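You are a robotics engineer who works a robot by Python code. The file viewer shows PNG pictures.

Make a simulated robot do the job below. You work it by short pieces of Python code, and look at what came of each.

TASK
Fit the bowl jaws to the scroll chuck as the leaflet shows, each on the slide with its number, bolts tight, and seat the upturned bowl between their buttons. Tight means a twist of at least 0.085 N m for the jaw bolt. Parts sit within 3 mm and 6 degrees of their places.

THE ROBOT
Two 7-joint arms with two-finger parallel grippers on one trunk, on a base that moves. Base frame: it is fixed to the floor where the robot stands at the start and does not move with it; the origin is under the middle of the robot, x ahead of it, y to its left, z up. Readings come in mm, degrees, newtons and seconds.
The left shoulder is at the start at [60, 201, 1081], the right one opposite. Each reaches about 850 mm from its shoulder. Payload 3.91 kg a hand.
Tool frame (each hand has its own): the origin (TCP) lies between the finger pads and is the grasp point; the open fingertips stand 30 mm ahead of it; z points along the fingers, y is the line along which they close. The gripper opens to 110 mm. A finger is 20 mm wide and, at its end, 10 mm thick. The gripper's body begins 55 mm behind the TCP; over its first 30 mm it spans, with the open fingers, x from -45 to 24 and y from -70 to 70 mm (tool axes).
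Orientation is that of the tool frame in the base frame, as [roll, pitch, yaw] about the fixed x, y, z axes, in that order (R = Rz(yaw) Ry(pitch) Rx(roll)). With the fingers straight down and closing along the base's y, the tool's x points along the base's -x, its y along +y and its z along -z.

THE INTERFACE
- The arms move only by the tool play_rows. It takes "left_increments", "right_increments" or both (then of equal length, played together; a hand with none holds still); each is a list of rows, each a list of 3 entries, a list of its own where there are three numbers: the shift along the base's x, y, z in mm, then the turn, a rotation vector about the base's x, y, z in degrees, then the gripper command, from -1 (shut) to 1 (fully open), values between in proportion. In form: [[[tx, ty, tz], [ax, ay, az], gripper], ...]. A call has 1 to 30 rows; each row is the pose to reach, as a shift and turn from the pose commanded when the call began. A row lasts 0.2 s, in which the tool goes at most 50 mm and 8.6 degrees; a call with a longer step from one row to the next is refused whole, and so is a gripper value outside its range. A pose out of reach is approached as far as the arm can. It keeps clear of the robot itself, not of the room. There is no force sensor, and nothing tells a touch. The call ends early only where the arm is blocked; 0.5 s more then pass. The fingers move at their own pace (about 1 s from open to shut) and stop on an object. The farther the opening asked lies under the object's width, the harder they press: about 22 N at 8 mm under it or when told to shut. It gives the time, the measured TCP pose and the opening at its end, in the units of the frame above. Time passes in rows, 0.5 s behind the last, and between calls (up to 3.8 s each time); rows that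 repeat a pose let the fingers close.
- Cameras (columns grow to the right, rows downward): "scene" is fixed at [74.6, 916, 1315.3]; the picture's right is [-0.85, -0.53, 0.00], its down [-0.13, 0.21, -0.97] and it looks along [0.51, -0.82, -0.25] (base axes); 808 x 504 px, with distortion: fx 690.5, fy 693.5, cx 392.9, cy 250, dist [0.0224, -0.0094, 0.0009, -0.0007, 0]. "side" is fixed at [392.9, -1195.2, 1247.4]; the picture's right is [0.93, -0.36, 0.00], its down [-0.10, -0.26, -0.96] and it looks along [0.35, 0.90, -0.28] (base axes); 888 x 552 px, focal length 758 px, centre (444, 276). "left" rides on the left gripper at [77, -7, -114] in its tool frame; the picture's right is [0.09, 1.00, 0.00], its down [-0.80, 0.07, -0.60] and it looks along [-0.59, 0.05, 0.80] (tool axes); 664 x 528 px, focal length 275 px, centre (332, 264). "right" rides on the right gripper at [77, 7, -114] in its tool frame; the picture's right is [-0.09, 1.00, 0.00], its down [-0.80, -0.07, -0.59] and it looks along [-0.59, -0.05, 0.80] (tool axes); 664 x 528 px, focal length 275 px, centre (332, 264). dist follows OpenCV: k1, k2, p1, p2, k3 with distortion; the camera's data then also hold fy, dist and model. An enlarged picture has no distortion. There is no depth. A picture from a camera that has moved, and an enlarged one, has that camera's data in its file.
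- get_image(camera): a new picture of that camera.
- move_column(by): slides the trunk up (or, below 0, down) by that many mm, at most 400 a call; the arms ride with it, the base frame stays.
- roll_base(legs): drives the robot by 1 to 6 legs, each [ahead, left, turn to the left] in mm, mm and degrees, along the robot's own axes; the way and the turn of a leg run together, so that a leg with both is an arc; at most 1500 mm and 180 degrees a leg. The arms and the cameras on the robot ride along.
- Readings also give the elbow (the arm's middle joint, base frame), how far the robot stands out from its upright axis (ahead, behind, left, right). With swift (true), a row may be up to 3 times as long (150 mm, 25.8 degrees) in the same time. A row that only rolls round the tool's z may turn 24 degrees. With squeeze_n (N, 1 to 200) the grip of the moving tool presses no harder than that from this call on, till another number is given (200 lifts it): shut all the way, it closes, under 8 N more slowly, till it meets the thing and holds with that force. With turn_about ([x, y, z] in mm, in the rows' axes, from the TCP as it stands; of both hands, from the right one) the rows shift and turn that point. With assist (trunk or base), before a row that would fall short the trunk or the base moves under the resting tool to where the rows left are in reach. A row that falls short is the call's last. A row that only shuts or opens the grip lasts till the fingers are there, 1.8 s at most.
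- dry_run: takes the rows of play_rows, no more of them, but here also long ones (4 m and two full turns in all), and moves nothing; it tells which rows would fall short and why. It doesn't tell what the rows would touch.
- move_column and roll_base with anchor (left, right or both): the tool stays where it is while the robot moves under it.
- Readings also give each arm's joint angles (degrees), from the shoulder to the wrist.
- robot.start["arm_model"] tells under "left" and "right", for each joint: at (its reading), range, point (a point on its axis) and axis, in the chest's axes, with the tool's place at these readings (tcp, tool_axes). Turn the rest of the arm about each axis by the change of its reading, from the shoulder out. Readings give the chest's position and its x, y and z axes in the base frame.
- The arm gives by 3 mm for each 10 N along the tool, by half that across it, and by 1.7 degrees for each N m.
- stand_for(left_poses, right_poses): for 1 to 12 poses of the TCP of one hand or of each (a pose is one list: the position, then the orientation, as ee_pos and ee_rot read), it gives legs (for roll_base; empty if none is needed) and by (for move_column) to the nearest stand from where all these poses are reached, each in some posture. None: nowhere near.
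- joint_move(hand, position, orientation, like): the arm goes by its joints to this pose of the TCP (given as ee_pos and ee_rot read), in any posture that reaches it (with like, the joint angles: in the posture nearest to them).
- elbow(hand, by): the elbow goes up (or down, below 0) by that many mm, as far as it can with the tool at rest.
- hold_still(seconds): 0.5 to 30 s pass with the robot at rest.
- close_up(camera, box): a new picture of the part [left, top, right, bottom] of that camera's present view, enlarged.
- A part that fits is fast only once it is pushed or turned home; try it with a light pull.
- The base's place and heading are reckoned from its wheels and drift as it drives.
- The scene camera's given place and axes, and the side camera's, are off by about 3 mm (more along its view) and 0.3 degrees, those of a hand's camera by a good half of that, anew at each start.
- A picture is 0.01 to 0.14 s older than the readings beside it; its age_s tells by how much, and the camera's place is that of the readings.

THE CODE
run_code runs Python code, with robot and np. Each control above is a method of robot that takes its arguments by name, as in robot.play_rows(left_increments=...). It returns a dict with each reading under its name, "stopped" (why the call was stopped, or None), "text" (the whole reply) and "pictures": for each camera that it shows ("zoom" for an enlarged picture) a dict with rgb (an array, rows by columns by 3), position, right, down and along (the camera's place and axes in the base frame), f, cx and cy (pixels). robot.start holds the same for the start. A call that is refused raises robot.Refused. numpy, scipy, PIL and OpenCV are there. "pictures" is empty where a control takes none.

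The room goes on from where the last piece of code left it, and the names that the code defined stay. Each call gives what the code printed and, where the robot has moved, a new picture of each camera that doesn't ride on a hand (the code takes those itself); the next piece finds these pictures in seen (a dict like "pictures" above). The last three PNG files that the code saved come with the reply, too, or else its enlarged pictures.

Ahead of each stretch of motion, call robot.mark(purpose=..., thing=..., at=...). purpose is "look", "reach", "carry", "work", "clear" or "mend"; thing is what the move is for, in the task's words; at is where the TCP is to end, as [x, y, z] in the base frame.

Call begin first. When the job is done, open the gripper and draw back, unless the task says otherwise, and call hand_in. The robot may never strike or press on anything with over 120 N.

Request:
begin()

```text
The code runs in /workdir/runs/start0.
time: 0.0
left_ee_pos: [485.1, 71.4, 1123.3]
left_ee_rot: [179.8, -0.1, 180.0]
left_finger_gap: 110.2
left_joint angles: [-28.6, 31.1, -3.8, 77.6, -16.4, 80.5, 29.2]
left_elbow: [213.2, 222.2, 1381.2]
right_ee_pos: [398.0, -315.0, 1208.0]
right_ee_rot: [179.9, 0.0, -180.0]
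right_finger_gap: 110.0
right_joint angles: [38.6, 5.6, 44.3, 83.2, -23.9, 94.4, 4.2]
right_elbow: [84.0, -337.8, 1389.8]
trunk travel left (down, up): [-525.0, 65.0]
robot x, y, heading: [1.9, -0.5, 0.2]
stands out: [535.0, 287.0, 295.0, 402.0]
chest position: [2.1, -1.2, 1080.4]
chest axes: [[1.0, 0.0, -0.0017], [0.0, 1.0, 0.0006], [0.0017, -0.0006, 1.0]]
at 0 s; pictures: scene, side
```

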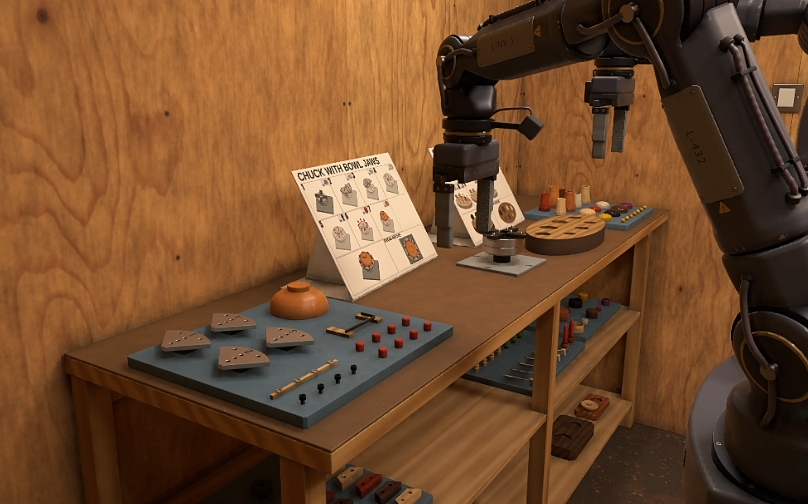

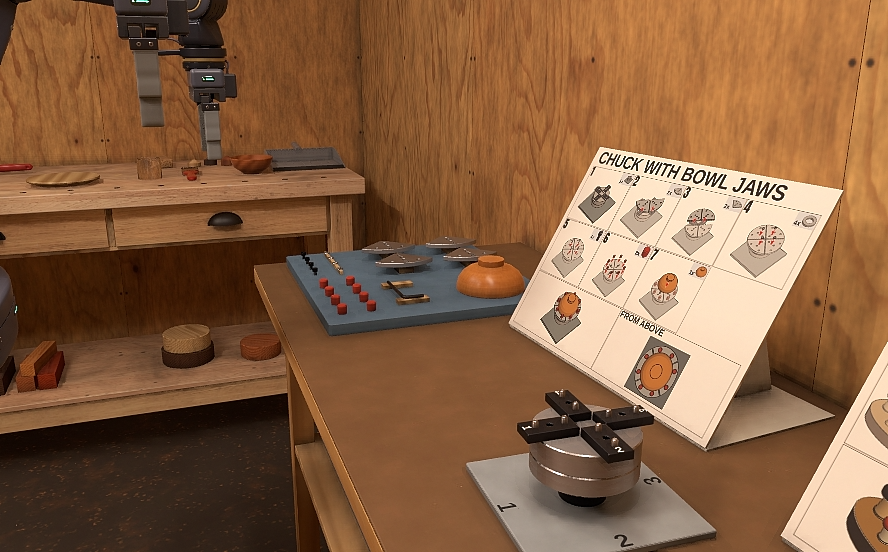

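```python
from PIL import Image
import cv2, json
def save(p,name):
    Image.fromarray(p['rgb']).save(name)
r=robot.close_up(camera='side',box=[500,140,850,450]); save(r['pictures']['zoom'],'a.png')
print({k:v for k,v in r['pictures']['zoom'].items() if k!='rgb'}, r['pictures']['zoom']['rgb'].shape)
r=robot.close_up(camera='scene',box=[280,140,450,310]); save(r['pictures']['zoom'],'b.png')
r=robot.close_up(camera='scene',box=[120,270,460,430]); save(r['pictures']['zoom'],'c.png')
print(robot.start.keys())
print(robot.start['arm_model'])
```

```text
{'position': array([  392.9, -1195.2,  1247.4]), 'right': array([ 0.9328, -0.3604,  0.    ]), 'down': array([-0.1007, -0.2607, -0.9602]), 'along': array([ 0.3461,  0.8956, -0.2794]), 'f': 1350.3, 'cx': 97.4, 'cy': 242.2, 'age_s': 0.026} (552, 888, 3)
dict_keys(['stopped', 'text', 'time', 'left_ee_pos', 'left_ee_rot', 'left_finger_gap', 'left_joint angles', 'left_elbow', 'right_ee_pos', 'right_ee_rot', 'right_finger_gap', 'right_joint angles', 'right_elbow', 'trunk travel left (down, up)', 'robot x, y, heading', 'stands out', 'chest position', 'chest axes', 'pictures', 'arm_model'])
{'left': {'at': [-28.6, 31.12, -3.83, 77.58, -16.35, 80.49, 29.19], 'range': [[-129.0, 129.0], [-84.0, 118.0], [-147.0, 147.0], [2.0, 152.0], [-164.0, 164.0], [-115.0, 115.0], [-172.0, 172.0]], 'point': [[58.5, 146.8, -151.0], [58.2, 202.1, 0.2], [104.1, 208.3, 90.4], [211.1, 222.9, 300.9], [297.1, 174.9, 284.7], [479.9, 72.8, 250.1], [480.0, 72.8, 180.1]], 'axis': [[-0.0016, 0.3435, 0.9392], [0.4792, 0.8245, -0.3008], [-0.4523, -0.0617, -0.8898], [0.428, 0.8602, -0.2772], [-0.8614, 0.4811, 0.1629], [0.4877, 0.873, 0.0006], [-0.0024, 0.0007, 1.0]], 'slides': [False, False, False, False, False, False, False], 'tcp': [480.4, 72.7, 45.1], 'tool_axes':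 [[-1.0, -0.0001, -0.0024], [-0.0001, 1.0, -0.0007], [0.0024, -0.0007, -1.0]]}, 'right': {'at': [38.6, 5.64, 44.33, 83.19, -23.94, 94.39, 4.17], 'range': [[-129.0, 129.0], [-84.0, 118.0], [-147.0, 147.0], [2.0, 152.0], [-164.0, 164.0], [-115.0, 115.0], [-172.0, 172.0]], 'point': [[58.5, -145.7, -150.8], [58.2, -200.7, 0.4], [65.8, -241.1, 93.1], [83.7, -335.4, 309.4], [182.9, -328.2, 317.3], [393.9, -312.9, 334.1], [394.1, -312.9, 264.1]], 'axis': [[0.0016, 0.3423, -0.9396], [0.6234, 0.7343, 0.2686], [0.0753, -0.3983, 0.9142], [-0.0979, 0.9094, 0.4043], [0.9943, 0.0719, 0.0791], [-0.0721, 0.9974, -0.0003], [0.0026, -0.0001, -1.0]], 'slides': [False, False, False, False, False, False, False], 'tcp': [394.4, -313.0, 129.1], 'tool_axes': [[-1.0, 0.0006, -0.0026], [0.0006, 1.0, -0.0001], [0.0026, -0.0001, -1.0]]}}
at 0 s; pictures: a.png, b.png, c.png
```

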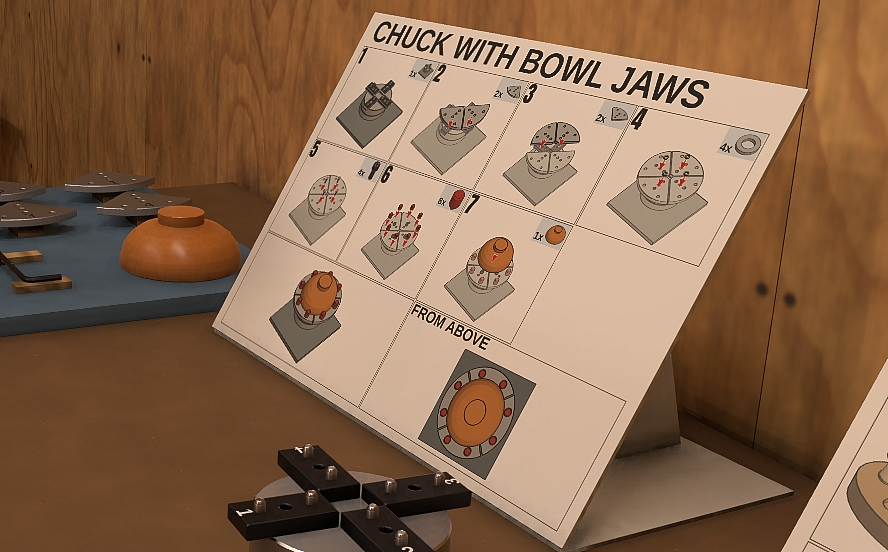

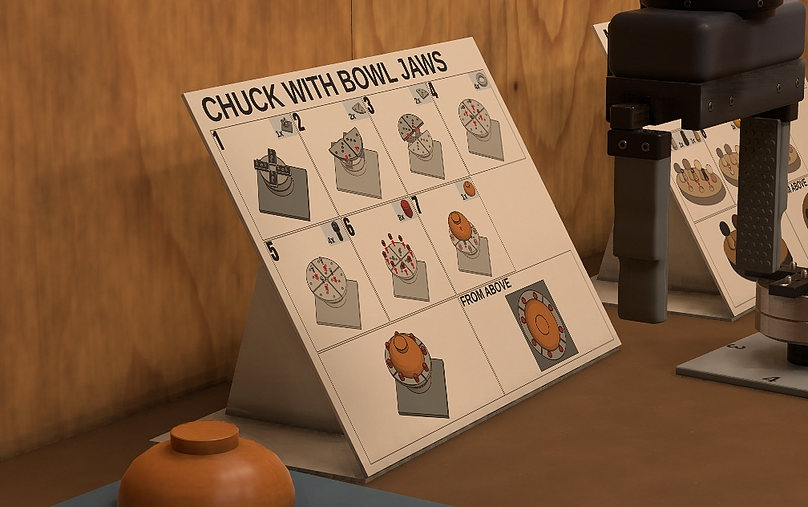

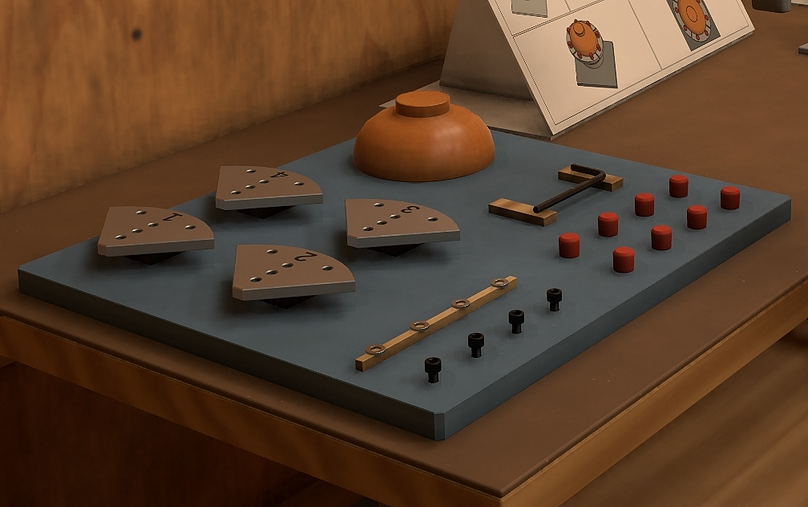

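```python
def zoom(cam,box,name=None):
    r=robot.close_up(camera=cam,box=box); p=r['pictures']['zoom']
    if name: save(p,name)
    return p
zoom('side',[570,160,718,252],'a.png')
zoom('side',[680,190,828,282],'b.png')
zoom('side',[540,220,720,330],'c.png')
```

```text
at 0 s; pictures: a.png, b.png, c.png
```

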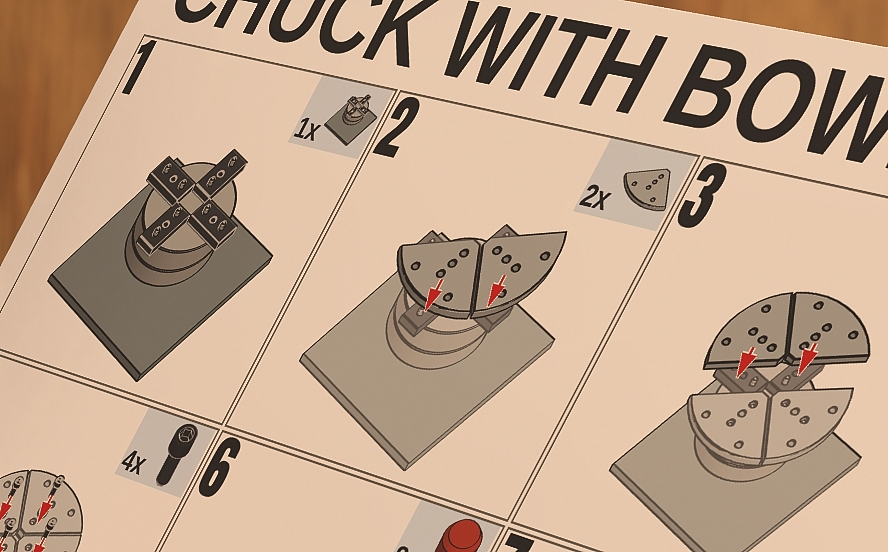

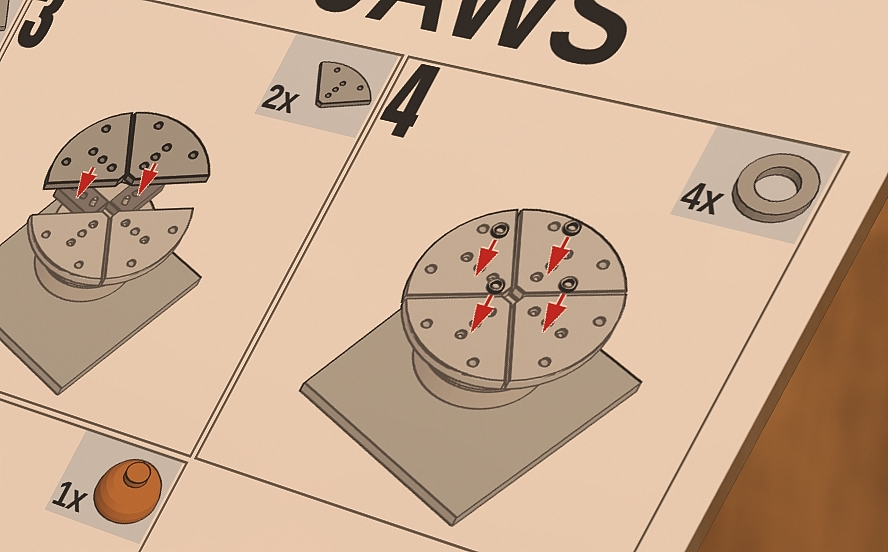

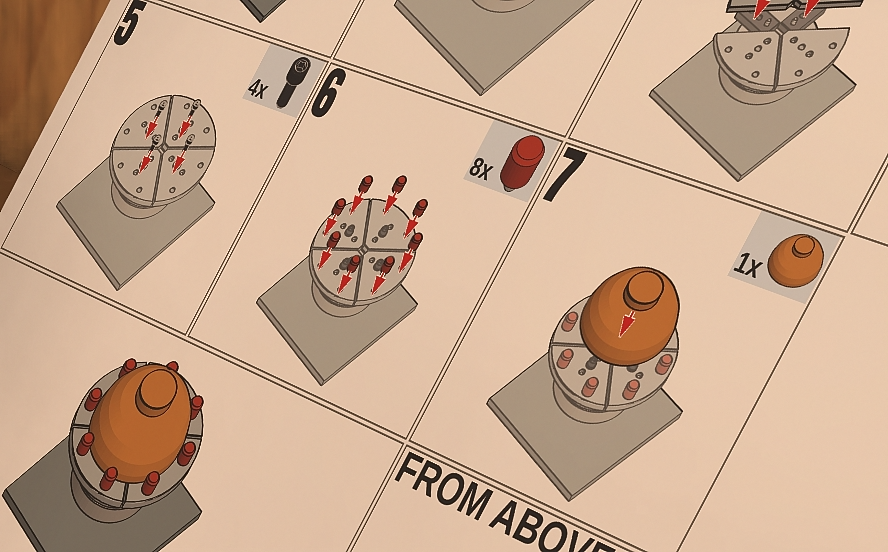

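```python
zoom('side',[490,375,690,515],'a.png')
zoom('side',[590,315,738,415],'b.png')
zoom('side',[280,225,530,345],'c.png')
```

```text
at 0 s; pictures: a.png, b.png, c.png
```

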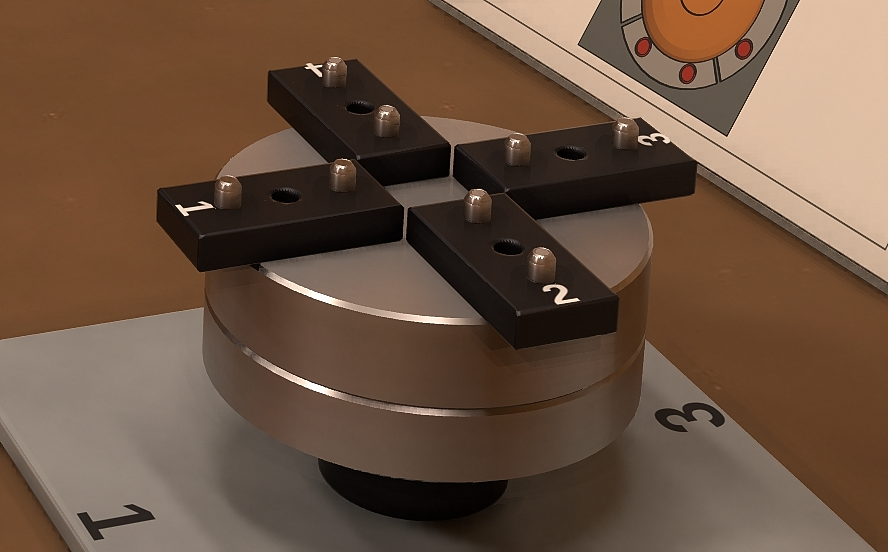

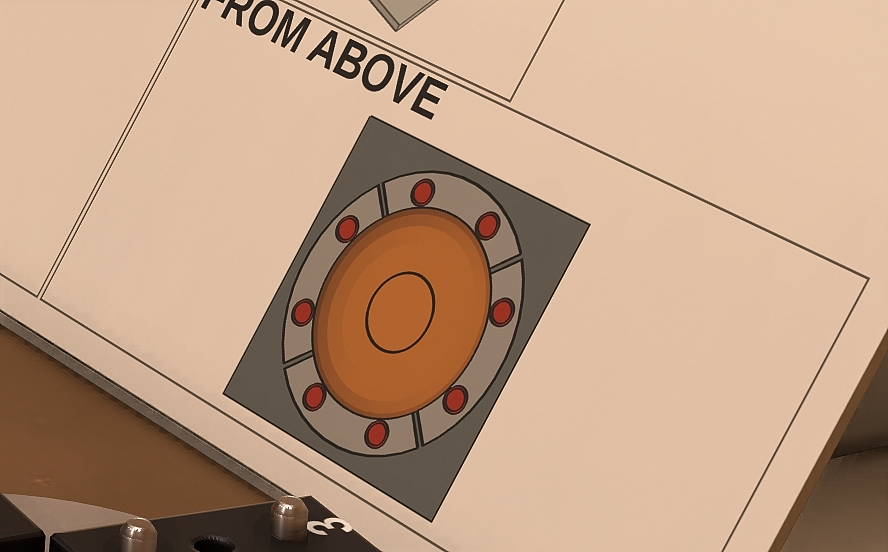

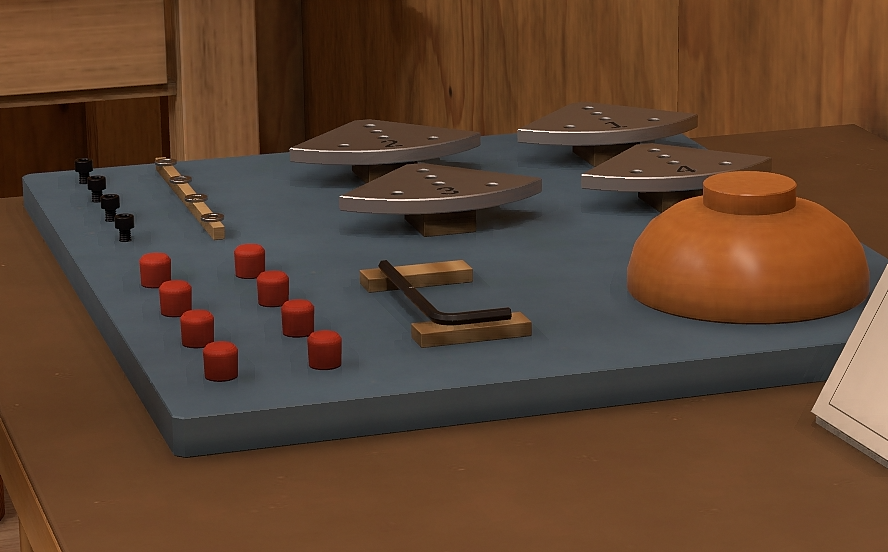

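```python
pl=robot.get_image(camera='left')['pictures']['left']; save(pl,'a.png')
pr=robot.get_image(camera='right')['pictures']['right']; save(pr,'b.png')
for p in (pl,pr): print({k:v for k,v in p.items() if k!='rgb'})
print({k:v for k,v in robot.start['pictures']['scene'].items() if k!='rgb'})
print(robot.start['text'])
```

```text
{'position': array([ 408. ,   65.1, 1237.6]), 'right': array([-8.790e-02,  9.961e-01, -8.000e-04]), 'down': array([0.8003, 0.0712, 0.5953]), 'along': array([ 0.5931,  0.0518, -0.8035]), 'f': 275.2, 'cx': 332.0, 'cy': 264.0, 'age_s': 0.027}
{'position': array([ 322.6, -308.9, 1321.8]), 'right': array([8.850e-02, 9.961e-01, 7.000e-04]), 'down': array([ 0.8026, -0.0718,  0.5922]), 'along': array([ 0.59  , -0.0519, -0.8058]), 'f': 275.2, 'cx': 332.0, 'cy': 264.0, 'age_s': 0.014}
{'position': array([  74.6,  916. , 1315.3]), 'right': array([-0.8485, -0.5292,  0.    ]), 'down': array([-0.1307,  0.2096, -0.969 ]), 'along': array([ 0.5128, -0.8222, -0.247 ]), 'f': 690.5, 'cx': 392.9, 'cy': 250.0, 'fy': 693.5, 'dist': array([ 0.0224, -0.0094,  0.0009, -0.0007,  0.    ]), 'model': 'radial', 'age_s': 0.032}
time: 0.0
left_ee_pos: [485.1, 71.4, 1123.3]
left_ee_rot: [179.8, -0.1, 180.0]
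left_finger_gap: 110.2
left_joint angles: [-28.6, 31.1, -3.8, 77.6, -16.4, 80.5, 29.2]
left_elbow: [213.2, 222.2, 1381.2]
right_ee_pos: [398.0, -315.0, 1208.0]
right_ee_rot: [179.9, 0.0, -180.0]
right_finger_gap: 110.0
right_joint angles: [38.6, 5.6, 44.3, 83.2, -23.9, 94.4, 4.2]
right_elbow: [84.0, -337.8, 1389.8]
trunk travel left (down, up): [-525.0, 65.0]
robot x, y, heading: [1.9, -0.5, 0.2]
stands out: [535.0, 287.0, 295.0, 402.0]
chest position: [2.1, -1.2, 1080.4]
chest axes: [[1.0, 0.0, -0.0017], [0.0, 1.0, 0.0006], [0.0017, -0.0006, 1.0]]
at 0 s; pictures: a.png, b.png
```

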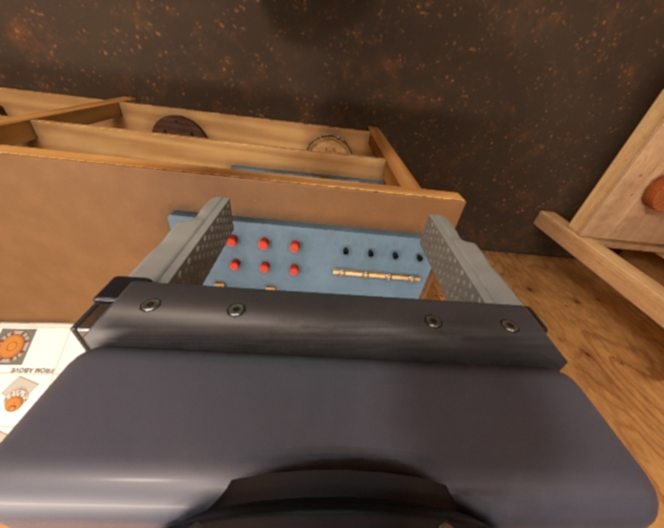

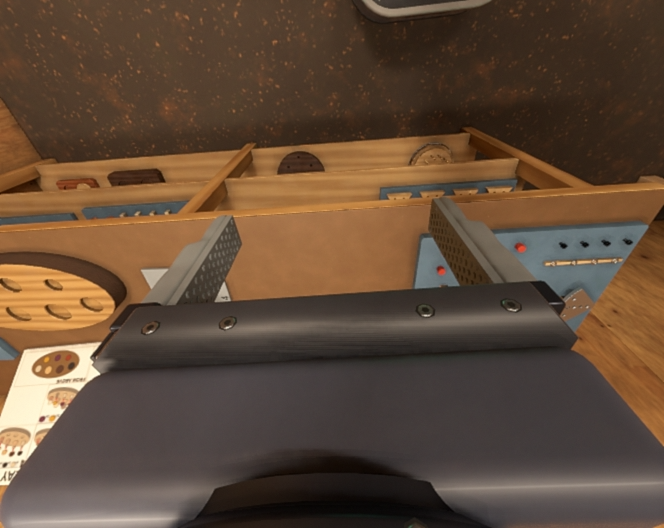

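```python
from scipy.spatial.transform import Rotation as Rot
from scipy.optimize import least_squares
def ray(p,u,v):
    if 'dist' in p and p.get('dist') is not None:
        K=np.array([[p['f'],0,p['cx']],[0,p.get('fy',p['f']),p['cy']],[0,0,1.]])
        x,y=cv2.undistortPoints(np.array([[[u,v]]],float),K,np.array(p['dist'],float))[0,0]
    else:
        x=(u-p['cx'])/p['f']; y=(v-p['cy'])/p.get('fy',p['f'])
    d=np.array(p['right'])*x+np.array(p['down'])*y+np.array(p['along'])
    return np.array(p['position'],float), d/np.linalg.norm(d)
def proj(p,X):
    X=np.atleast_2d(np.array(X,float))-np.array(p['position'])
    z=X@np.array(p['along']); x=X@np.array(p['right'])/z; y=X@np.array(p['down'])/z
    if 'dist' in p:
        k1,k2,p1,p2,k3=p['dist']; r2=x*x+y*y; f=1+k1*r2+k2*r2**2+k3*r2**3
        x,y=x*f+2*p1*x*y+p2*(r2+2*x*x), y*f+p1*(r2+2*y*y)+2*p2*x*y
    o=np.stack([x*p['f']+p['cx'],y*p.get('fy',p['f'])+p['cy']],1)
    return o[0] if len(o)==1 else o
def tri(*obs):
    A=np.zeros((3,3));b=np.zeros(3);rs=[]
    for p,u,v in obs:
        o,d=ray(p,u,v); M=np.eye(3)-np.outer(d,d); A+=M;b+=M@o; rs.append((o,M))
    X=np.linalg.solve(A,b)
    return X,[round(float(np.linalg.norm(M@(X-o))),2) for o,M in rs]
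def onz(p,u,v,z):
    o,d=ray(p,u,v); return o+d*(z-o[2])/d[2]
np.set_printoptions(precision=2,suppress=True,linewidth=160)
Z={}
Z['sc_j']=zoom('scene',[155,295,325,385],'a.png')
Z['si_j']=zoom('side',[355,215,503,300],'b.png')
Z['sc_c']=zoom('scene',[445,205,580,290],'c.png')
for k in Z: print(k,{a:b for a,b in Z[k].items() if a in('f','cx','cy','fy')})
```

```text
sc_j {'f': 3295.2, 'cx': 1131.2, 'cy': -173.3}
si_j {'f': 4549.8, 'cx': 534.0, 'cy': 387.0}
sc_c {'f': 4134.1, 'cx': -311.7, 'cy': 268.3}
at 0 s; pictures: a.png, b.png, c.png
```

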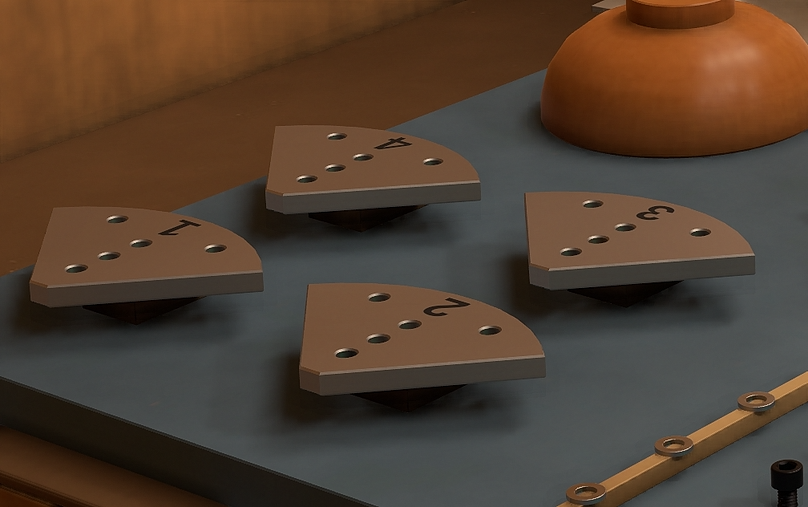

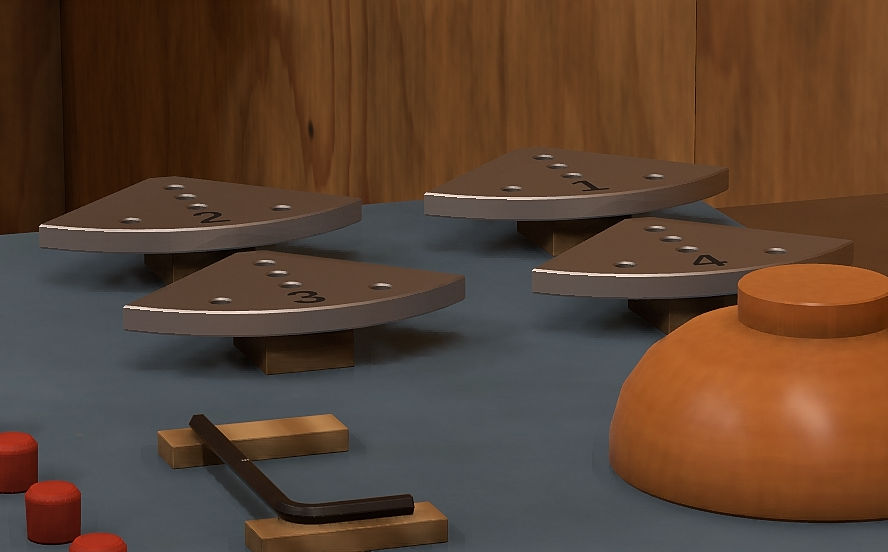

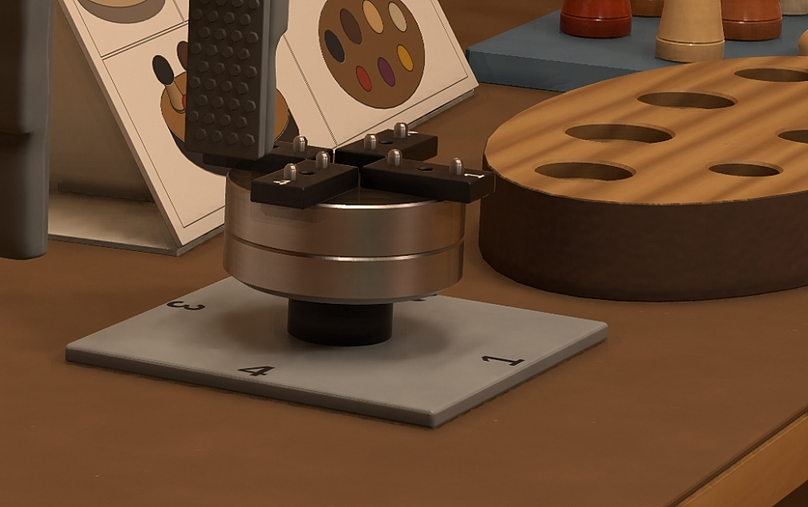

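```python
sc,si=Z['sc_j'],Z['si_j']
J={1:[((76,268.5),(543,156.5)),((108.5,256),(556,166)),((140.5,243),(570,175.5)),((215,248.5),(511,188)),((117.5,219),(653,176.5))],
   2:[((346.5,353),(173.5,187)),((378.5,338.5),(184.5,196.5)),((409.5,324.5),(196,206.5)),((490,330.5),(130,220)),((379,297),(281.5,208))],
   3:[((570.5,252),(265,262.5)),((598,239.5),(277,273.5)),((625,227),(290,285)),((700.5,232.5),(220.5,300.5)),((593,203.5),(381,286))],
   4:[((306.5,179),(654,228)),((335,168),(670,238.5)),((363,157),(687,249.5)),((433,161.5),(624.5,264)),((337,136),(775.5,251))]}
JP={}
for k,v in J.items():
    JP[k]=[]
    for a,b in v:
        X,e=tri((sc,*a),(si,*b)); JP[k].append(X); print(k,X,e)
    JP[k]=np.array(JP[k])
Z['si_c']=zoom('side',[510,380,665,476],'a.png')
Z['sc_b']=zoom('scene',[260,335,395,420],'b.png')
Z['si_b']=zoom('side',[290,235,438,327],'c.png')
```

```text
1 [939.78 211.37 890.05] [0.08, 0.08]
1 [939.2  197.62 889.96] [0.21, 0.21]
1 [938.83 183.62 890.  ] [0.37, 0.37]
1 [913.51 173.06 890.02] [0.04, 0.04]
1 [963.94 171.77 890.03] [0.25, 0.25]
2 [809.54 214.26 889.97] [0.13, 0.13]
2 [809.12 200.33 890.  ] [0.1, 0.1]
2 [808.82 186.42 889.91] [0.05, 0.05]
2 [783.34 175.92 889.95] [0.28, 0.28]
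2 [834.17 174.52 889.89] [0.06, 0.06]
3 [807.37 109.26 889.83] [0.28, 0.28]
3 [806.83  95.4  889.86] [0.18, 0.18]
3 [806.46  81.31 889.85] [0.06, 0.06]
3 [780.92  70.88 889.84] [0.33, 0.33]
3 [831.61  69.48 889.93] [0.2, 0.2]
4 [937.13 106.59 889.98] [0.1, 0.1]
4 [936.78  92.52 889.93] [0.12, 0.12]
4 [936.6   78.25 889.83] [0.16, 0.16]
4 [911.08  67.86 889.92] [0.0, 0.0]
4 [961.78  66.56 889.84] [0.18, 0.18]
at 0 s; pictures: a.png, b.png, c.png
```

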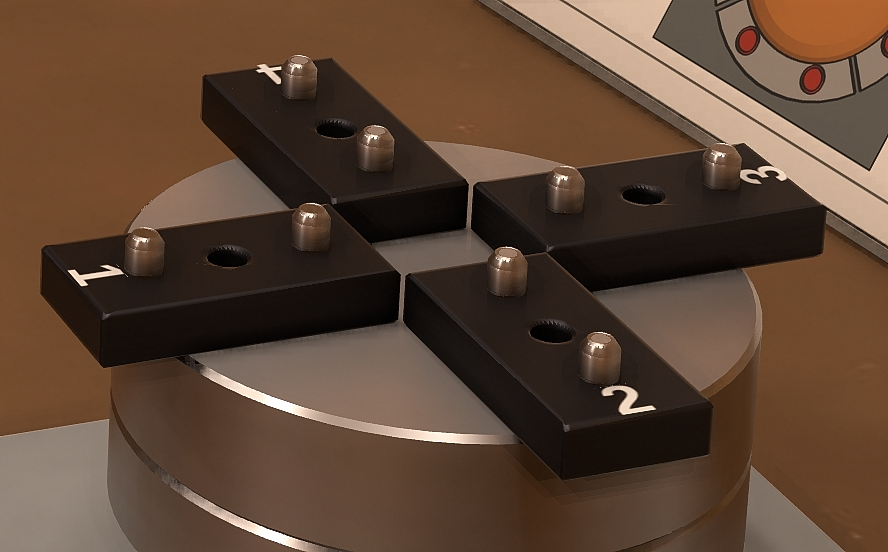

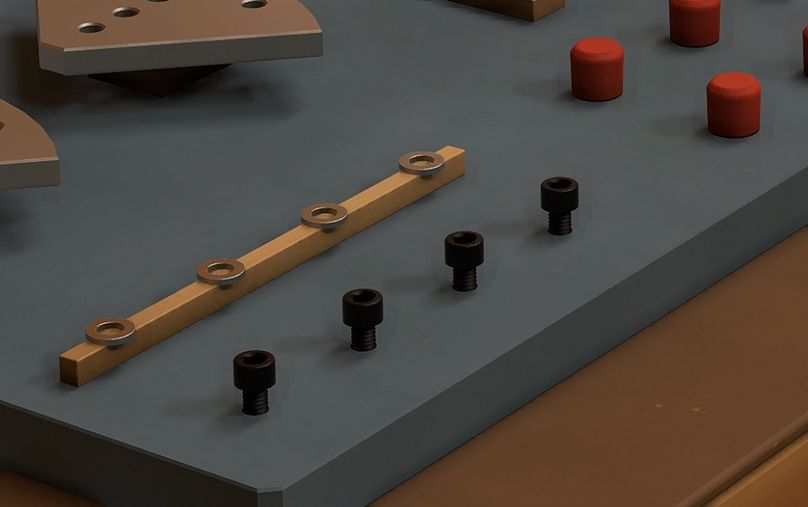

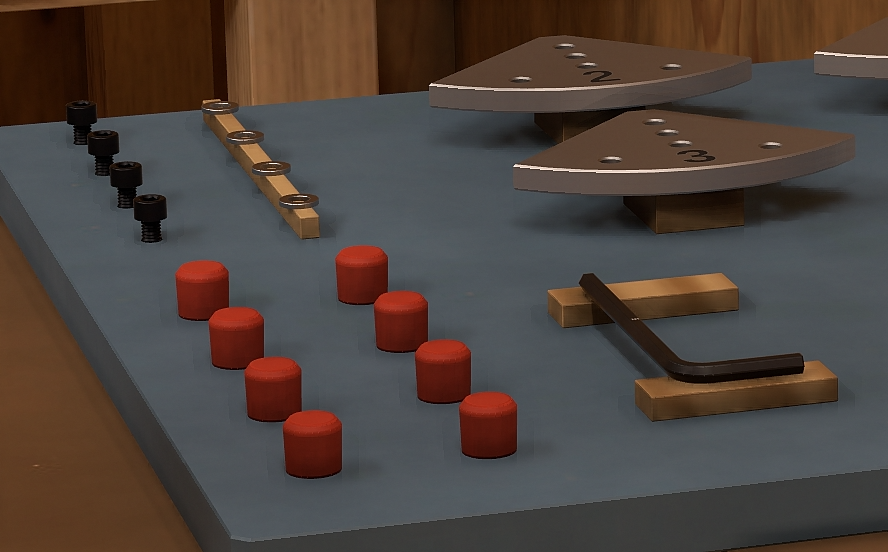

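```python
sc,si=Z['sc_c'],Z['si_c']
C={'1o':((457.5,159),(143.5,232)),'1i':((394,150.5),(311,208)),'1h':((425.5,168.5),(228.5,256.5)),
   '4o':((289.5,165),(300,60)),'4i':((322.5,153),(375.5,130)),'4h':((305.5,172),(336,128.5)),
   '2i':((370.5,136),(507,252)),'2o':((401,124.5),(600,338)),'2h':((386,141),(551,331)),'3i':((300,137.5),(565,171))}
CP={}
for k,(a,b) in C.items():
    X,e=tri((sc,*a),(si,*b)); CP[k]=X; print(k,X,e)
print('plate corners', tri((sc,608,324),(seen['side'] if 'seen' in globals() and seen and 'side' in seen else robot.start['pictures']['side'],537,570)))
sc,si=Z['sc_b'],Z['si_b']
BP=[];WP=[]
for a,b in [((254,356),(81,104)),((362.5,295),(103,134)),((463.5,237),(126,165)),((560,183),(150,198))]:
    X,e=tri((sc,*a),(si,*b)); BP.append(X); print('bolt top',X,e)
for a,b in [((255.5,411),(82,142)),((363.5,347),(104,174)),((464.5,288),(127,206)),((560.5,232),(151,240))]:
    X,e=tri((sc,*a),(si,*b)); print('bolt bot',X,e)
for a,b in [((110,329),(220,106)),((220.5,269),(244.5,135.5)),((324,213.5),(271,167)),((421.5,161),(299,200))]:
    X,e=tri((sc,*a),(si,*b)); WP.append(X); print('washer',X,e)
Z['sc_k']=zoom('scene',[315,295,450,380],'a.png')
Z['sc_w']=zoom('scene',[235,260,370,345],'b.png')
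Z['si_w']=zoom('side',[385,235,533,327],'c.png')
```

```text
1o [ 684.97 -660.36  938.98] [0.62, 0.62]
1i [ 713.45 -661.96  938.76] [0.47, 0.47]
1h [ 699.24 -661.78  932.91] [0.56, 0.56]
4o [ 739.02 -613.7   938.79] [0.41, 0.41]
4i [ 736.78 -641.82  938.84] [0.56, 0.56]
4h [ 737.95 -628.09  933.04] [0.25, 0.25]
2i [ 733.9  -685.32  938.38] [0.74, 0.74]
2o [ 731.85 -713.56  938.4 ] [0.79, 0.79]
2h [ 732.68 -700.32  933.18] [0.33, 0.33]
3i [ 757.23 -665.28  938.67] [0.62, 0.62]
plate corners (array([ 645.95, -743.91,  855.02]), [0.61, 0.61])
bolt top [651.82 229.67 881.1 ] [0.12, 0.12]
bolt top [650.9  189.74 880.94] [0.23, 0.23]
bolt top [650.02 149.95 880.97] [0.27, 0.27]
bolt top [648.94 109.86 880.89] [0.42, 0.42]
bolt bot [651.42 230.64 867.9 ] [0.5, 0.5]
bolt bot [650.61 190.37 867.67] [0.33, 0.33]
bolt bot [649.7  150.58 867.63] [0.43, 0.43]
bolt bot [648.67 110.45 867.63] [0.51, 0.51]
washer [696.87 228.96 876.32] [0.23, 0.23]
washer [695.82 189.   876.38] [0.18, 0.18]
washer [694.94 148.99 876.22] [0.21, 0.21]
washer [694.07 108.9  876.12] [0.24, 0.24]
at 0 s; pictures: a.png, b.png, c.png
```

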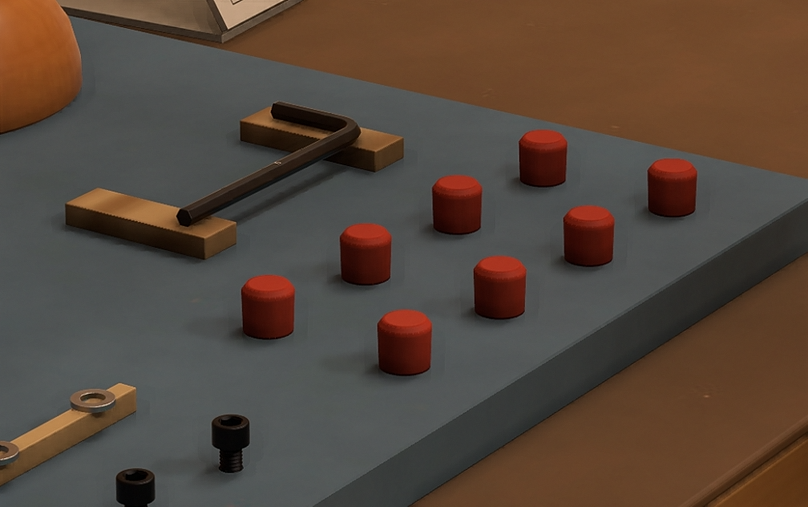

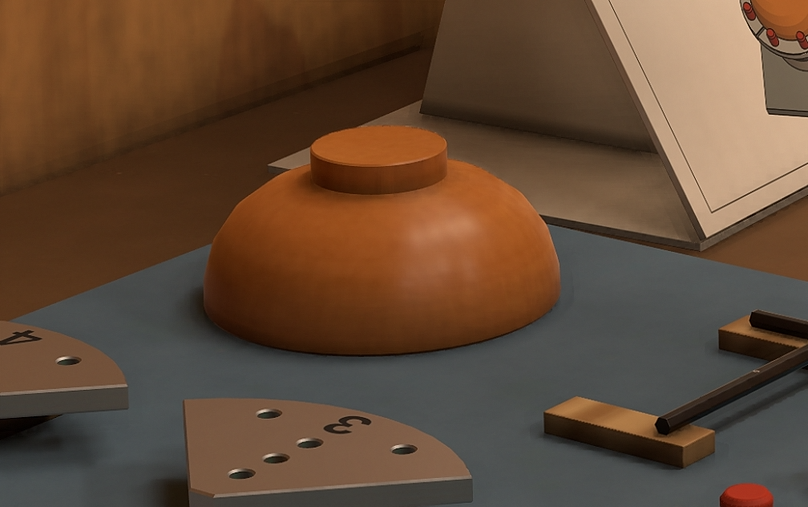

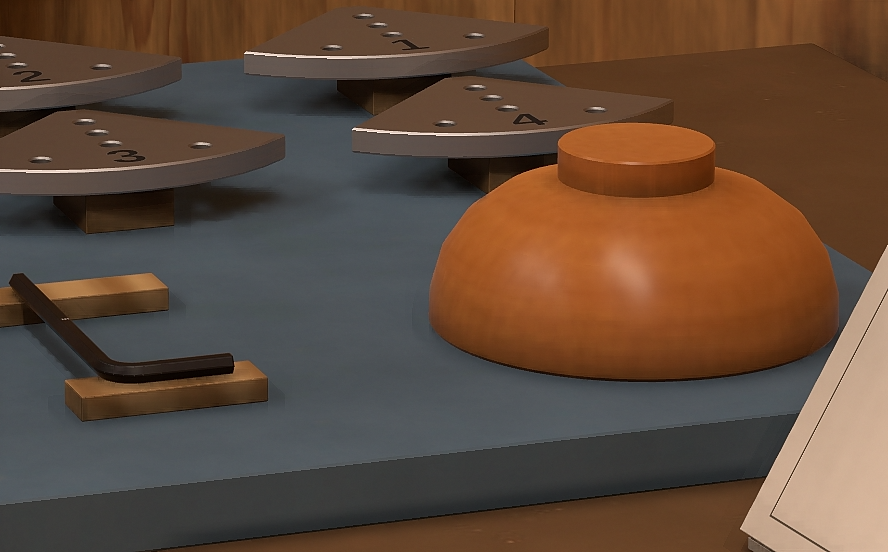

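```python
sc,si=Z['sc_k'],Z['si_b']
UP=[]
for a,b in [((404.5,318),(202,268)),((499.5,264),(236.5,314)),((588.5,213.5),(273,364)),((672,166),(312.5,418.5)),((268,283.5),(361.5,252.5)),((365.5,232),(401,298)),((457,183),(443,347)),((542.5,137),(488.5,399))]:
    X,e=tri((sc,*a),(si,*b)); UP.append(X); print('button top',X,e)
print('key long end',tri((sc,184,217),(si,587,280)))
print('key short end',tri((sc,276,110),(si,802,362)))
print('key bend',tri((sc,353,130),(si,680,372)))
print('key mark',tri((sc,279,163),(si,635,319)))
print('blockA top corners',tri((sc,205,237),(si,548,290)),tri((sc,237,222),(si,562,305)),tri((sc,66,203),(si,722,273)),tri((sc,98,188),(si,738,288)))
print('blockA bot',tri((sc,237,244),(si,562,328)))
print('blockB top corners',tri((sc,375,151),(si,636,379)),tri((sc,403,137),(si,653,396)),tri((sc,240,119),(si,819,361)))
sc,si=Z['sc_w'],Z['si_w']
BW,e=tri((sc,378.5,145.5),(si,636.5,143)); print('bowl top',BW,e)
for p,w in ((sc,137),(si,158),(sc,356),(si,408)):
    print(w*((BW-p['position'])@p['along'])/p['f'])
sc,si=Z['sc_j'],Z['si_j']
for n,a,b in [('2 cornerA',(545,357),(40,227)),('2 cornerB',(309,284),(361,199)),('2 cornerA bot',(546,377),(40,247))]:
    print(n,tri((sc,*a),(si,*b)))
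for q in [(300,369),(321,374),(545,357),(309,284)]:
    print(q,onz(sc,*q,889.6))
# sizes
def size(p,X,w): return w*((np.array(X)-p['position'])@p['along'])/p['f']
print('button d',size(Z['sc_k'],UP[0],54),'h',size(Z['sc_k'],UP[0],48))
print('bolt head d',size(Z['sc_b'],BP[0],42),'shank',size(Z['sc_b'],BP[0],26),'socket',size(Z['sc_b'],BP[0],22))
print('washer',size(Z['sc_b'],WP[0],51),size(Z['sc_b'],WP[0],26))
print('pin',size(Z['si_c'],CP['2o'],41),'hole',size(Z['si_c'],CP['2h'],46))
print('jaw hole',size(Z['sc_j'],JP[2][1],24))
```

```text
button top [647.17  30.01 881.5 ] [0.22, 0.22]
button top [646.09 -17.68 881.54] [0.37, 0.37]
button top [644.93 -65.4  881.49] [0.43, 0.43]
button top [ 643.83 -113.34  881.35] [0.42, 0.42]
button top [693.16  28.96 881.46] [0.26, 0.26]
button top [692.07 -18.78 881.38] [0.38, 0.38]
button top [690.94 -66.67 881.38] [0.37, 0.37]
button top [ 689.92 -114.43  881.44] [0.42, 0.42]
key long end (array([748.96,  -8.49, 877.68]), [0.25, 0.25])
key short end (array([ 780.3 , -101.52,  877.18]), [0.46, 0.46])
key bend (array([747.82, -97.15, 877.42]), [0.22, 0.22])
key mark (array([747.99, -56.23, 879.84]), [0.38, 0.38])
blockA top corners (array([738.61,  -4.54, 874.8 ]), [0.18, 0.18]) (array([738.05, -19.87, 874.66]), [0.31, 0.31]) (array([790.25,  -5.71, 874.6 ]), [0.2, 0.2]) (array([789.87, -21.07, 874.49]), [0.16, 0.16])
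blockA bot (array([737.98, -19.6 , 867.85]), [0.3, 0.3])
blockB top corners (array([736.77, -92.12, 874.72]), [0.37, 0.37]) (array([ 736.49, -107.58,  874.65]), [0.44, 0.44]) (array([788.29, -93.54, 874.62]), [0.05, 0.05])
bowl top [910.   -76.25 919.39] [0.07, 0.07]
44.47312668504203
44.198304909567945
115.56520510857638
114.13233166521341
2 cornerA (array([754.93, 181.18, 889.03]), [0.22, 0.22])
2 cornerB (array([862.84, 178.29, 889.57]), [0.04, 0.04])
2 cornerA bot (array([754.74, 181.42, 882.31]), [0.3, 0.3])
(300, 369) [813.29 230.83 889.6 ]
(321, 374) [804.78 230.12 889.6 ]
(545, 357) [753.61 182.46 889.6 ]
(309, 284) [862.86 178.29 889.6 ]
button d 14.744739894797547 h 13.106435462042265
bolt head d 9.819993907186227 shank 6.07904384730576 socket 5.143806332335643
washer 12.230653414553258 6.235235074085974
pin 5.992918516944453 hole 6.867805344910213
jaw hole 7.794151758178587
at 0 s; pictures: none, as the robot has not moved
```

```python
S0=robot.start['pictures']['scene']; D0=robot.start['pictures']['side']
print('table corner',tri((S0,331,452),(D0,254,266)))
print('leaflet bl',tri((S0,353,302),(D0,509,324)))
print('leaflet tl',tri((S0,290,171),(D0,600,148)))
print('leaflet tr',tri((S0,393,152),(D0,843,189)))
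print('leaflet br',tri((S0,439,256),(D0,706,447)))
for q in [(331,452),(560,295),(668,210)]: print('edge',onz(S0,*q,850))
for q in [(254,266),(372,551)]: print('edge',onz(D0,*q,850))
p=zoom('side',[600,235,680,285]); 
Image.fromarray(p['rgb']).save('a.png')
p=zoom('side',[560,222,620,262],'b.png')
p=zoom('scene',[608,250,808,504],'c.png')
```

```text
table corner (array([562.42, 284.14, 848.09]), [0.67, 0.67])
leaflet bl (array([ 878.32, -212.37,  851.83]), [1.64, 1.64])
leaflet tl (array([1028.88, -203.9 , 1114.42]), [1.43, 1.43])
leaflet tr (array([1040.71, -633.09, 1116.63]), [1.53, 1.53])
leaflet br (array([ 900.29, -634.09,  854.64]), [2.42, 2.42])
edge [559.47 287.25 850.  ]
edge [ 524.05 -490.89  850.  ]
edge [  520.39 -1627.21   850.  ]
edge [562.3  278.77 850.  ]
edge [ 532.84 -666.31  850.  ]
at 0 s; pictures: a.png, b.png, c.png
```

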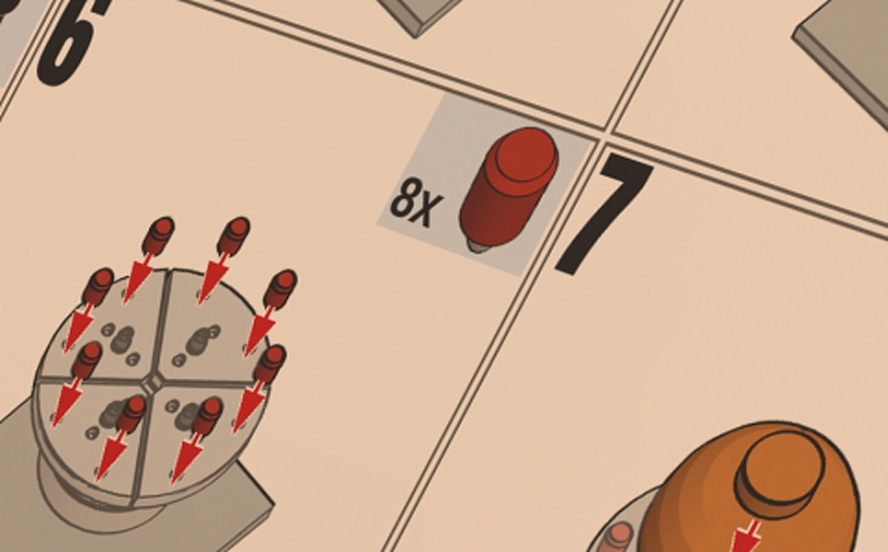

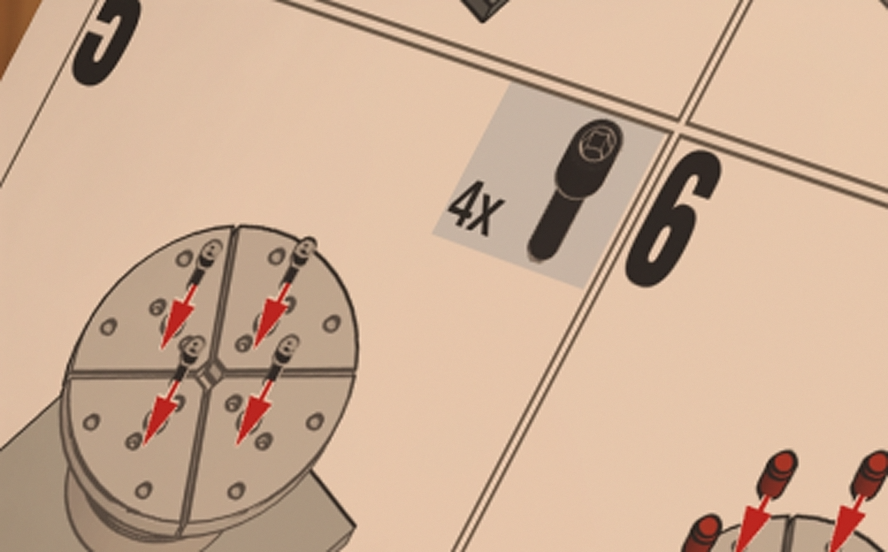

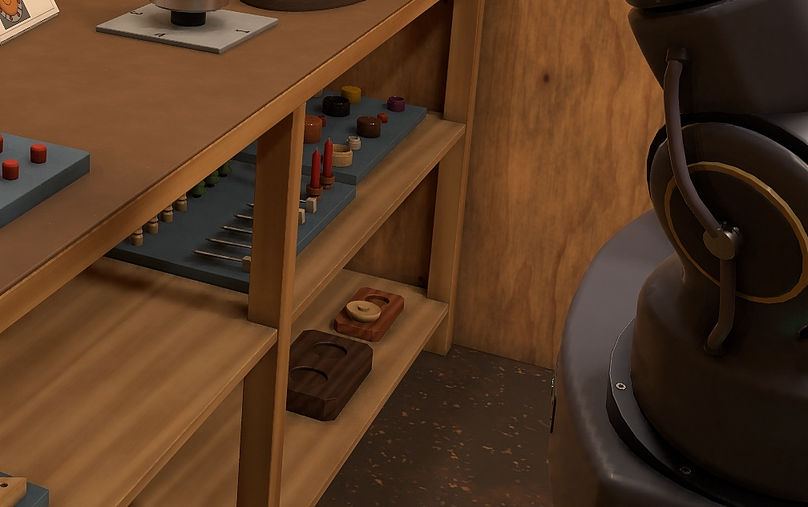

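```python
p=zoom('right',[300,0,560,120],'a.png')
for z in (150,250,350,450,700,900): print(z,onz(pr,380,23,z),onz(pr,488,3,z),onz(pr,353,2,z))
AM=robot.start['arm_model']
def fk(hand,q,full=False):
    m=AM[hand]; R=np.eye(3); t=np.zeros(3); pts=[];axs=[]
    for i in range(7):
        a=np.array(m['axis'][i]); a=a/np.linalg.norm(a); p0=np.array(m['point'][i])
        pts.append(R@p0+t); axs.append(R@a)
        Ri=Rot.from_rotvec(a*np.radians(q[i]-m['at'][i])).as_matrix()
        t=R@(p0-Ri@p0)+t; R=R@Ri
    P=R@np.array(m['tcp'])+t; T=R@np.array(m['tool_axes']).T
    return (P,T,np.array(pts),np.array(axs)) if full else (P,T)
for h in('left','right'):
    q=list(AM[h]['at'])
    for e in (2,10,20,30,45,60,90):
        q[3]=e; P,T,pts,ax=fk(h,q,True); print(h,e,np.linalg.norm(pts[5]-pts[1]).round(1),np.linalg.norm(P-pts[5]).round(1))
poses=[[939,200,920,180,0,90],[809,200,920,180,0,90],[652,230,910,180,0,180],[801,-664,980,180,0,180],[735,-730,980,180,0,180]]
print(robot.stand_for(left_poses=poses))
print(robot.stand_for(right_poses=poses))
```

```text
150 [ 236.4  -145.45  150.  ] [218.86 188.99 150.  ] [ 179.41 -229.78  150.  ]
250 [ 243.75 -159.4   250.  ] [227.72 146.5  250.  ] [ 191.63 -236.54  250.  ]
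350 [ 251.11 -173.35  350.  ] [236.57 104.01 350.  ] [ 203.85 -243.29  350.  ]
450 [ 258.47 -187.3   450.  ] [245.42  61.52 450.  ] [ 216.07 -250.04  450.  ]
700 [ 276.86 -222.17  700.  ] [267.55 -44.7  700.  ] [ 246.62 -266.92  700.  ]
900 [ 291.57 -250.07  900.  ] [ 285.26 -129.68  900.  ] [ 271.06 -280.42  900.  ]
left 2 649.9 205.0
left 10 647.5 205.0
left 20 640.2 205.0
left 30 627.9 205.0
left 45 600.6 205.0
left 60 563.1 205.0
left 90 460.0 205.0
right 2 649.9 205.0
right 10 647.6 205.0
right 20 640.2 205.0
right 30 627.9 205.0
right 45 600.6 205.0
right 60 563.1 205.0
right 90 460.0 205.0
{'stopped': None, 'text': 'legs: None\nby: None', 'legs': None, 'by': None, 'pictures': {}}
{'stopped': None, 'text': 'legs: None\nby: None', 'legs': None, 'by': None, 'pictures': {}}
at 0 s; pictures: scene, side, a.png
```

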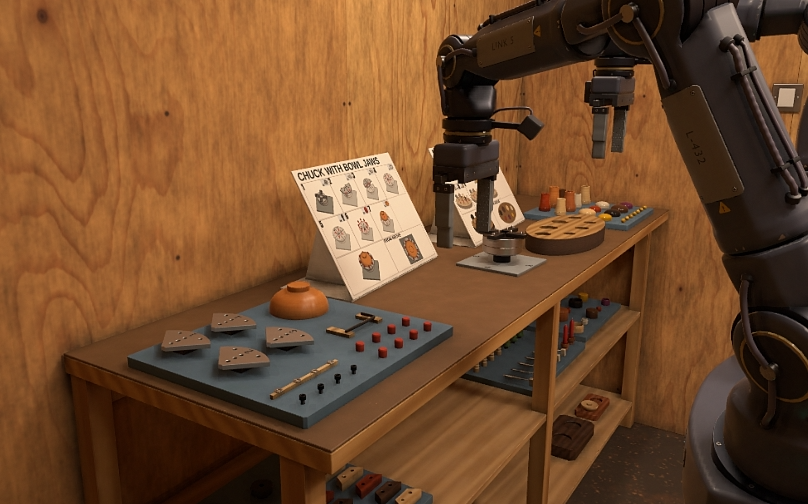

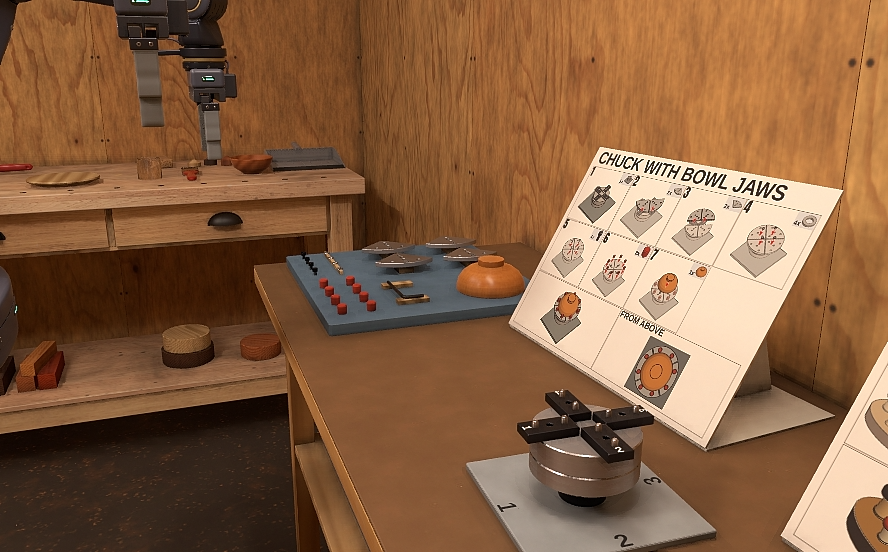

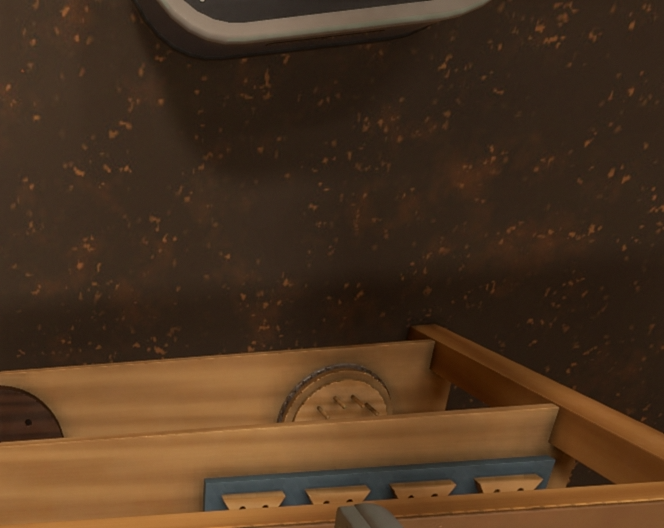

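```python
# front lines of the shelves, as the meeting of planes from the scene camera and the right hand camera
def plane(p,a,b):
    o,d1=ray(p,*a); _,d2=ray(p,*b); n=np.cross(d1,d2); n/=np.linalg.norm(n); return n,n@o
def line_at(pl1,pl2,y):
    return np.linalg.solve(np.array([pl1[0],pl2[0],[0,1,0]]),np.array([pl1[1],pl2[1],y]))
for n,a,b in [('top',plane(S0,(331,450),(668,209)),plane(pr,(5,227),(655,190))),
              ('mid shelf',plane(S0,(547,417),(641,313)),plane(pr,(228,178),(517,159))),
              ('low shelf',plane(S0,(556,486),(633,402)),plane(pr,(254,149),(466,133)))]:
    print(n,[line_at(a,b,y) for y in (200,-300,-750)])
print('leg foot',onz(pr,466,128,0),onz(pr,250,143,0),onz(pl,372,126,0),onz(pl,124,97,0))
zoom('right',[200,110,560,260],'a.png')
zoom('scene',[420,30,660,270],'b.png')
zoom('left',[170,170,500,320],'c.png')
```

```text
top [array([551.06, 200.  , 858.98]), array([ 534.38, -300.  ,  865.27]), array([ 519.38, -750.  ,  870.94])]
mid shelf [array([604.62, 200.  , 472.97]), array([ 590.87, -300.  ,  479.19]), array([ 578.49, -750.  ,  484.79])]
low shelf [array([521.84, 200.  , 469.99]), array([ 534.23, -300.  ,  373.94]), array([ 545.38, -750.  ,  287.5 ])]
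leg foot [607.22 255.16   0.  ] [ 583.82 -701.99    0.  ] [609.01 245.75   0.  ] [ 592.86 -726.14    0.  ]
at 0 s; pictures: a.png, b.png, c.png
```

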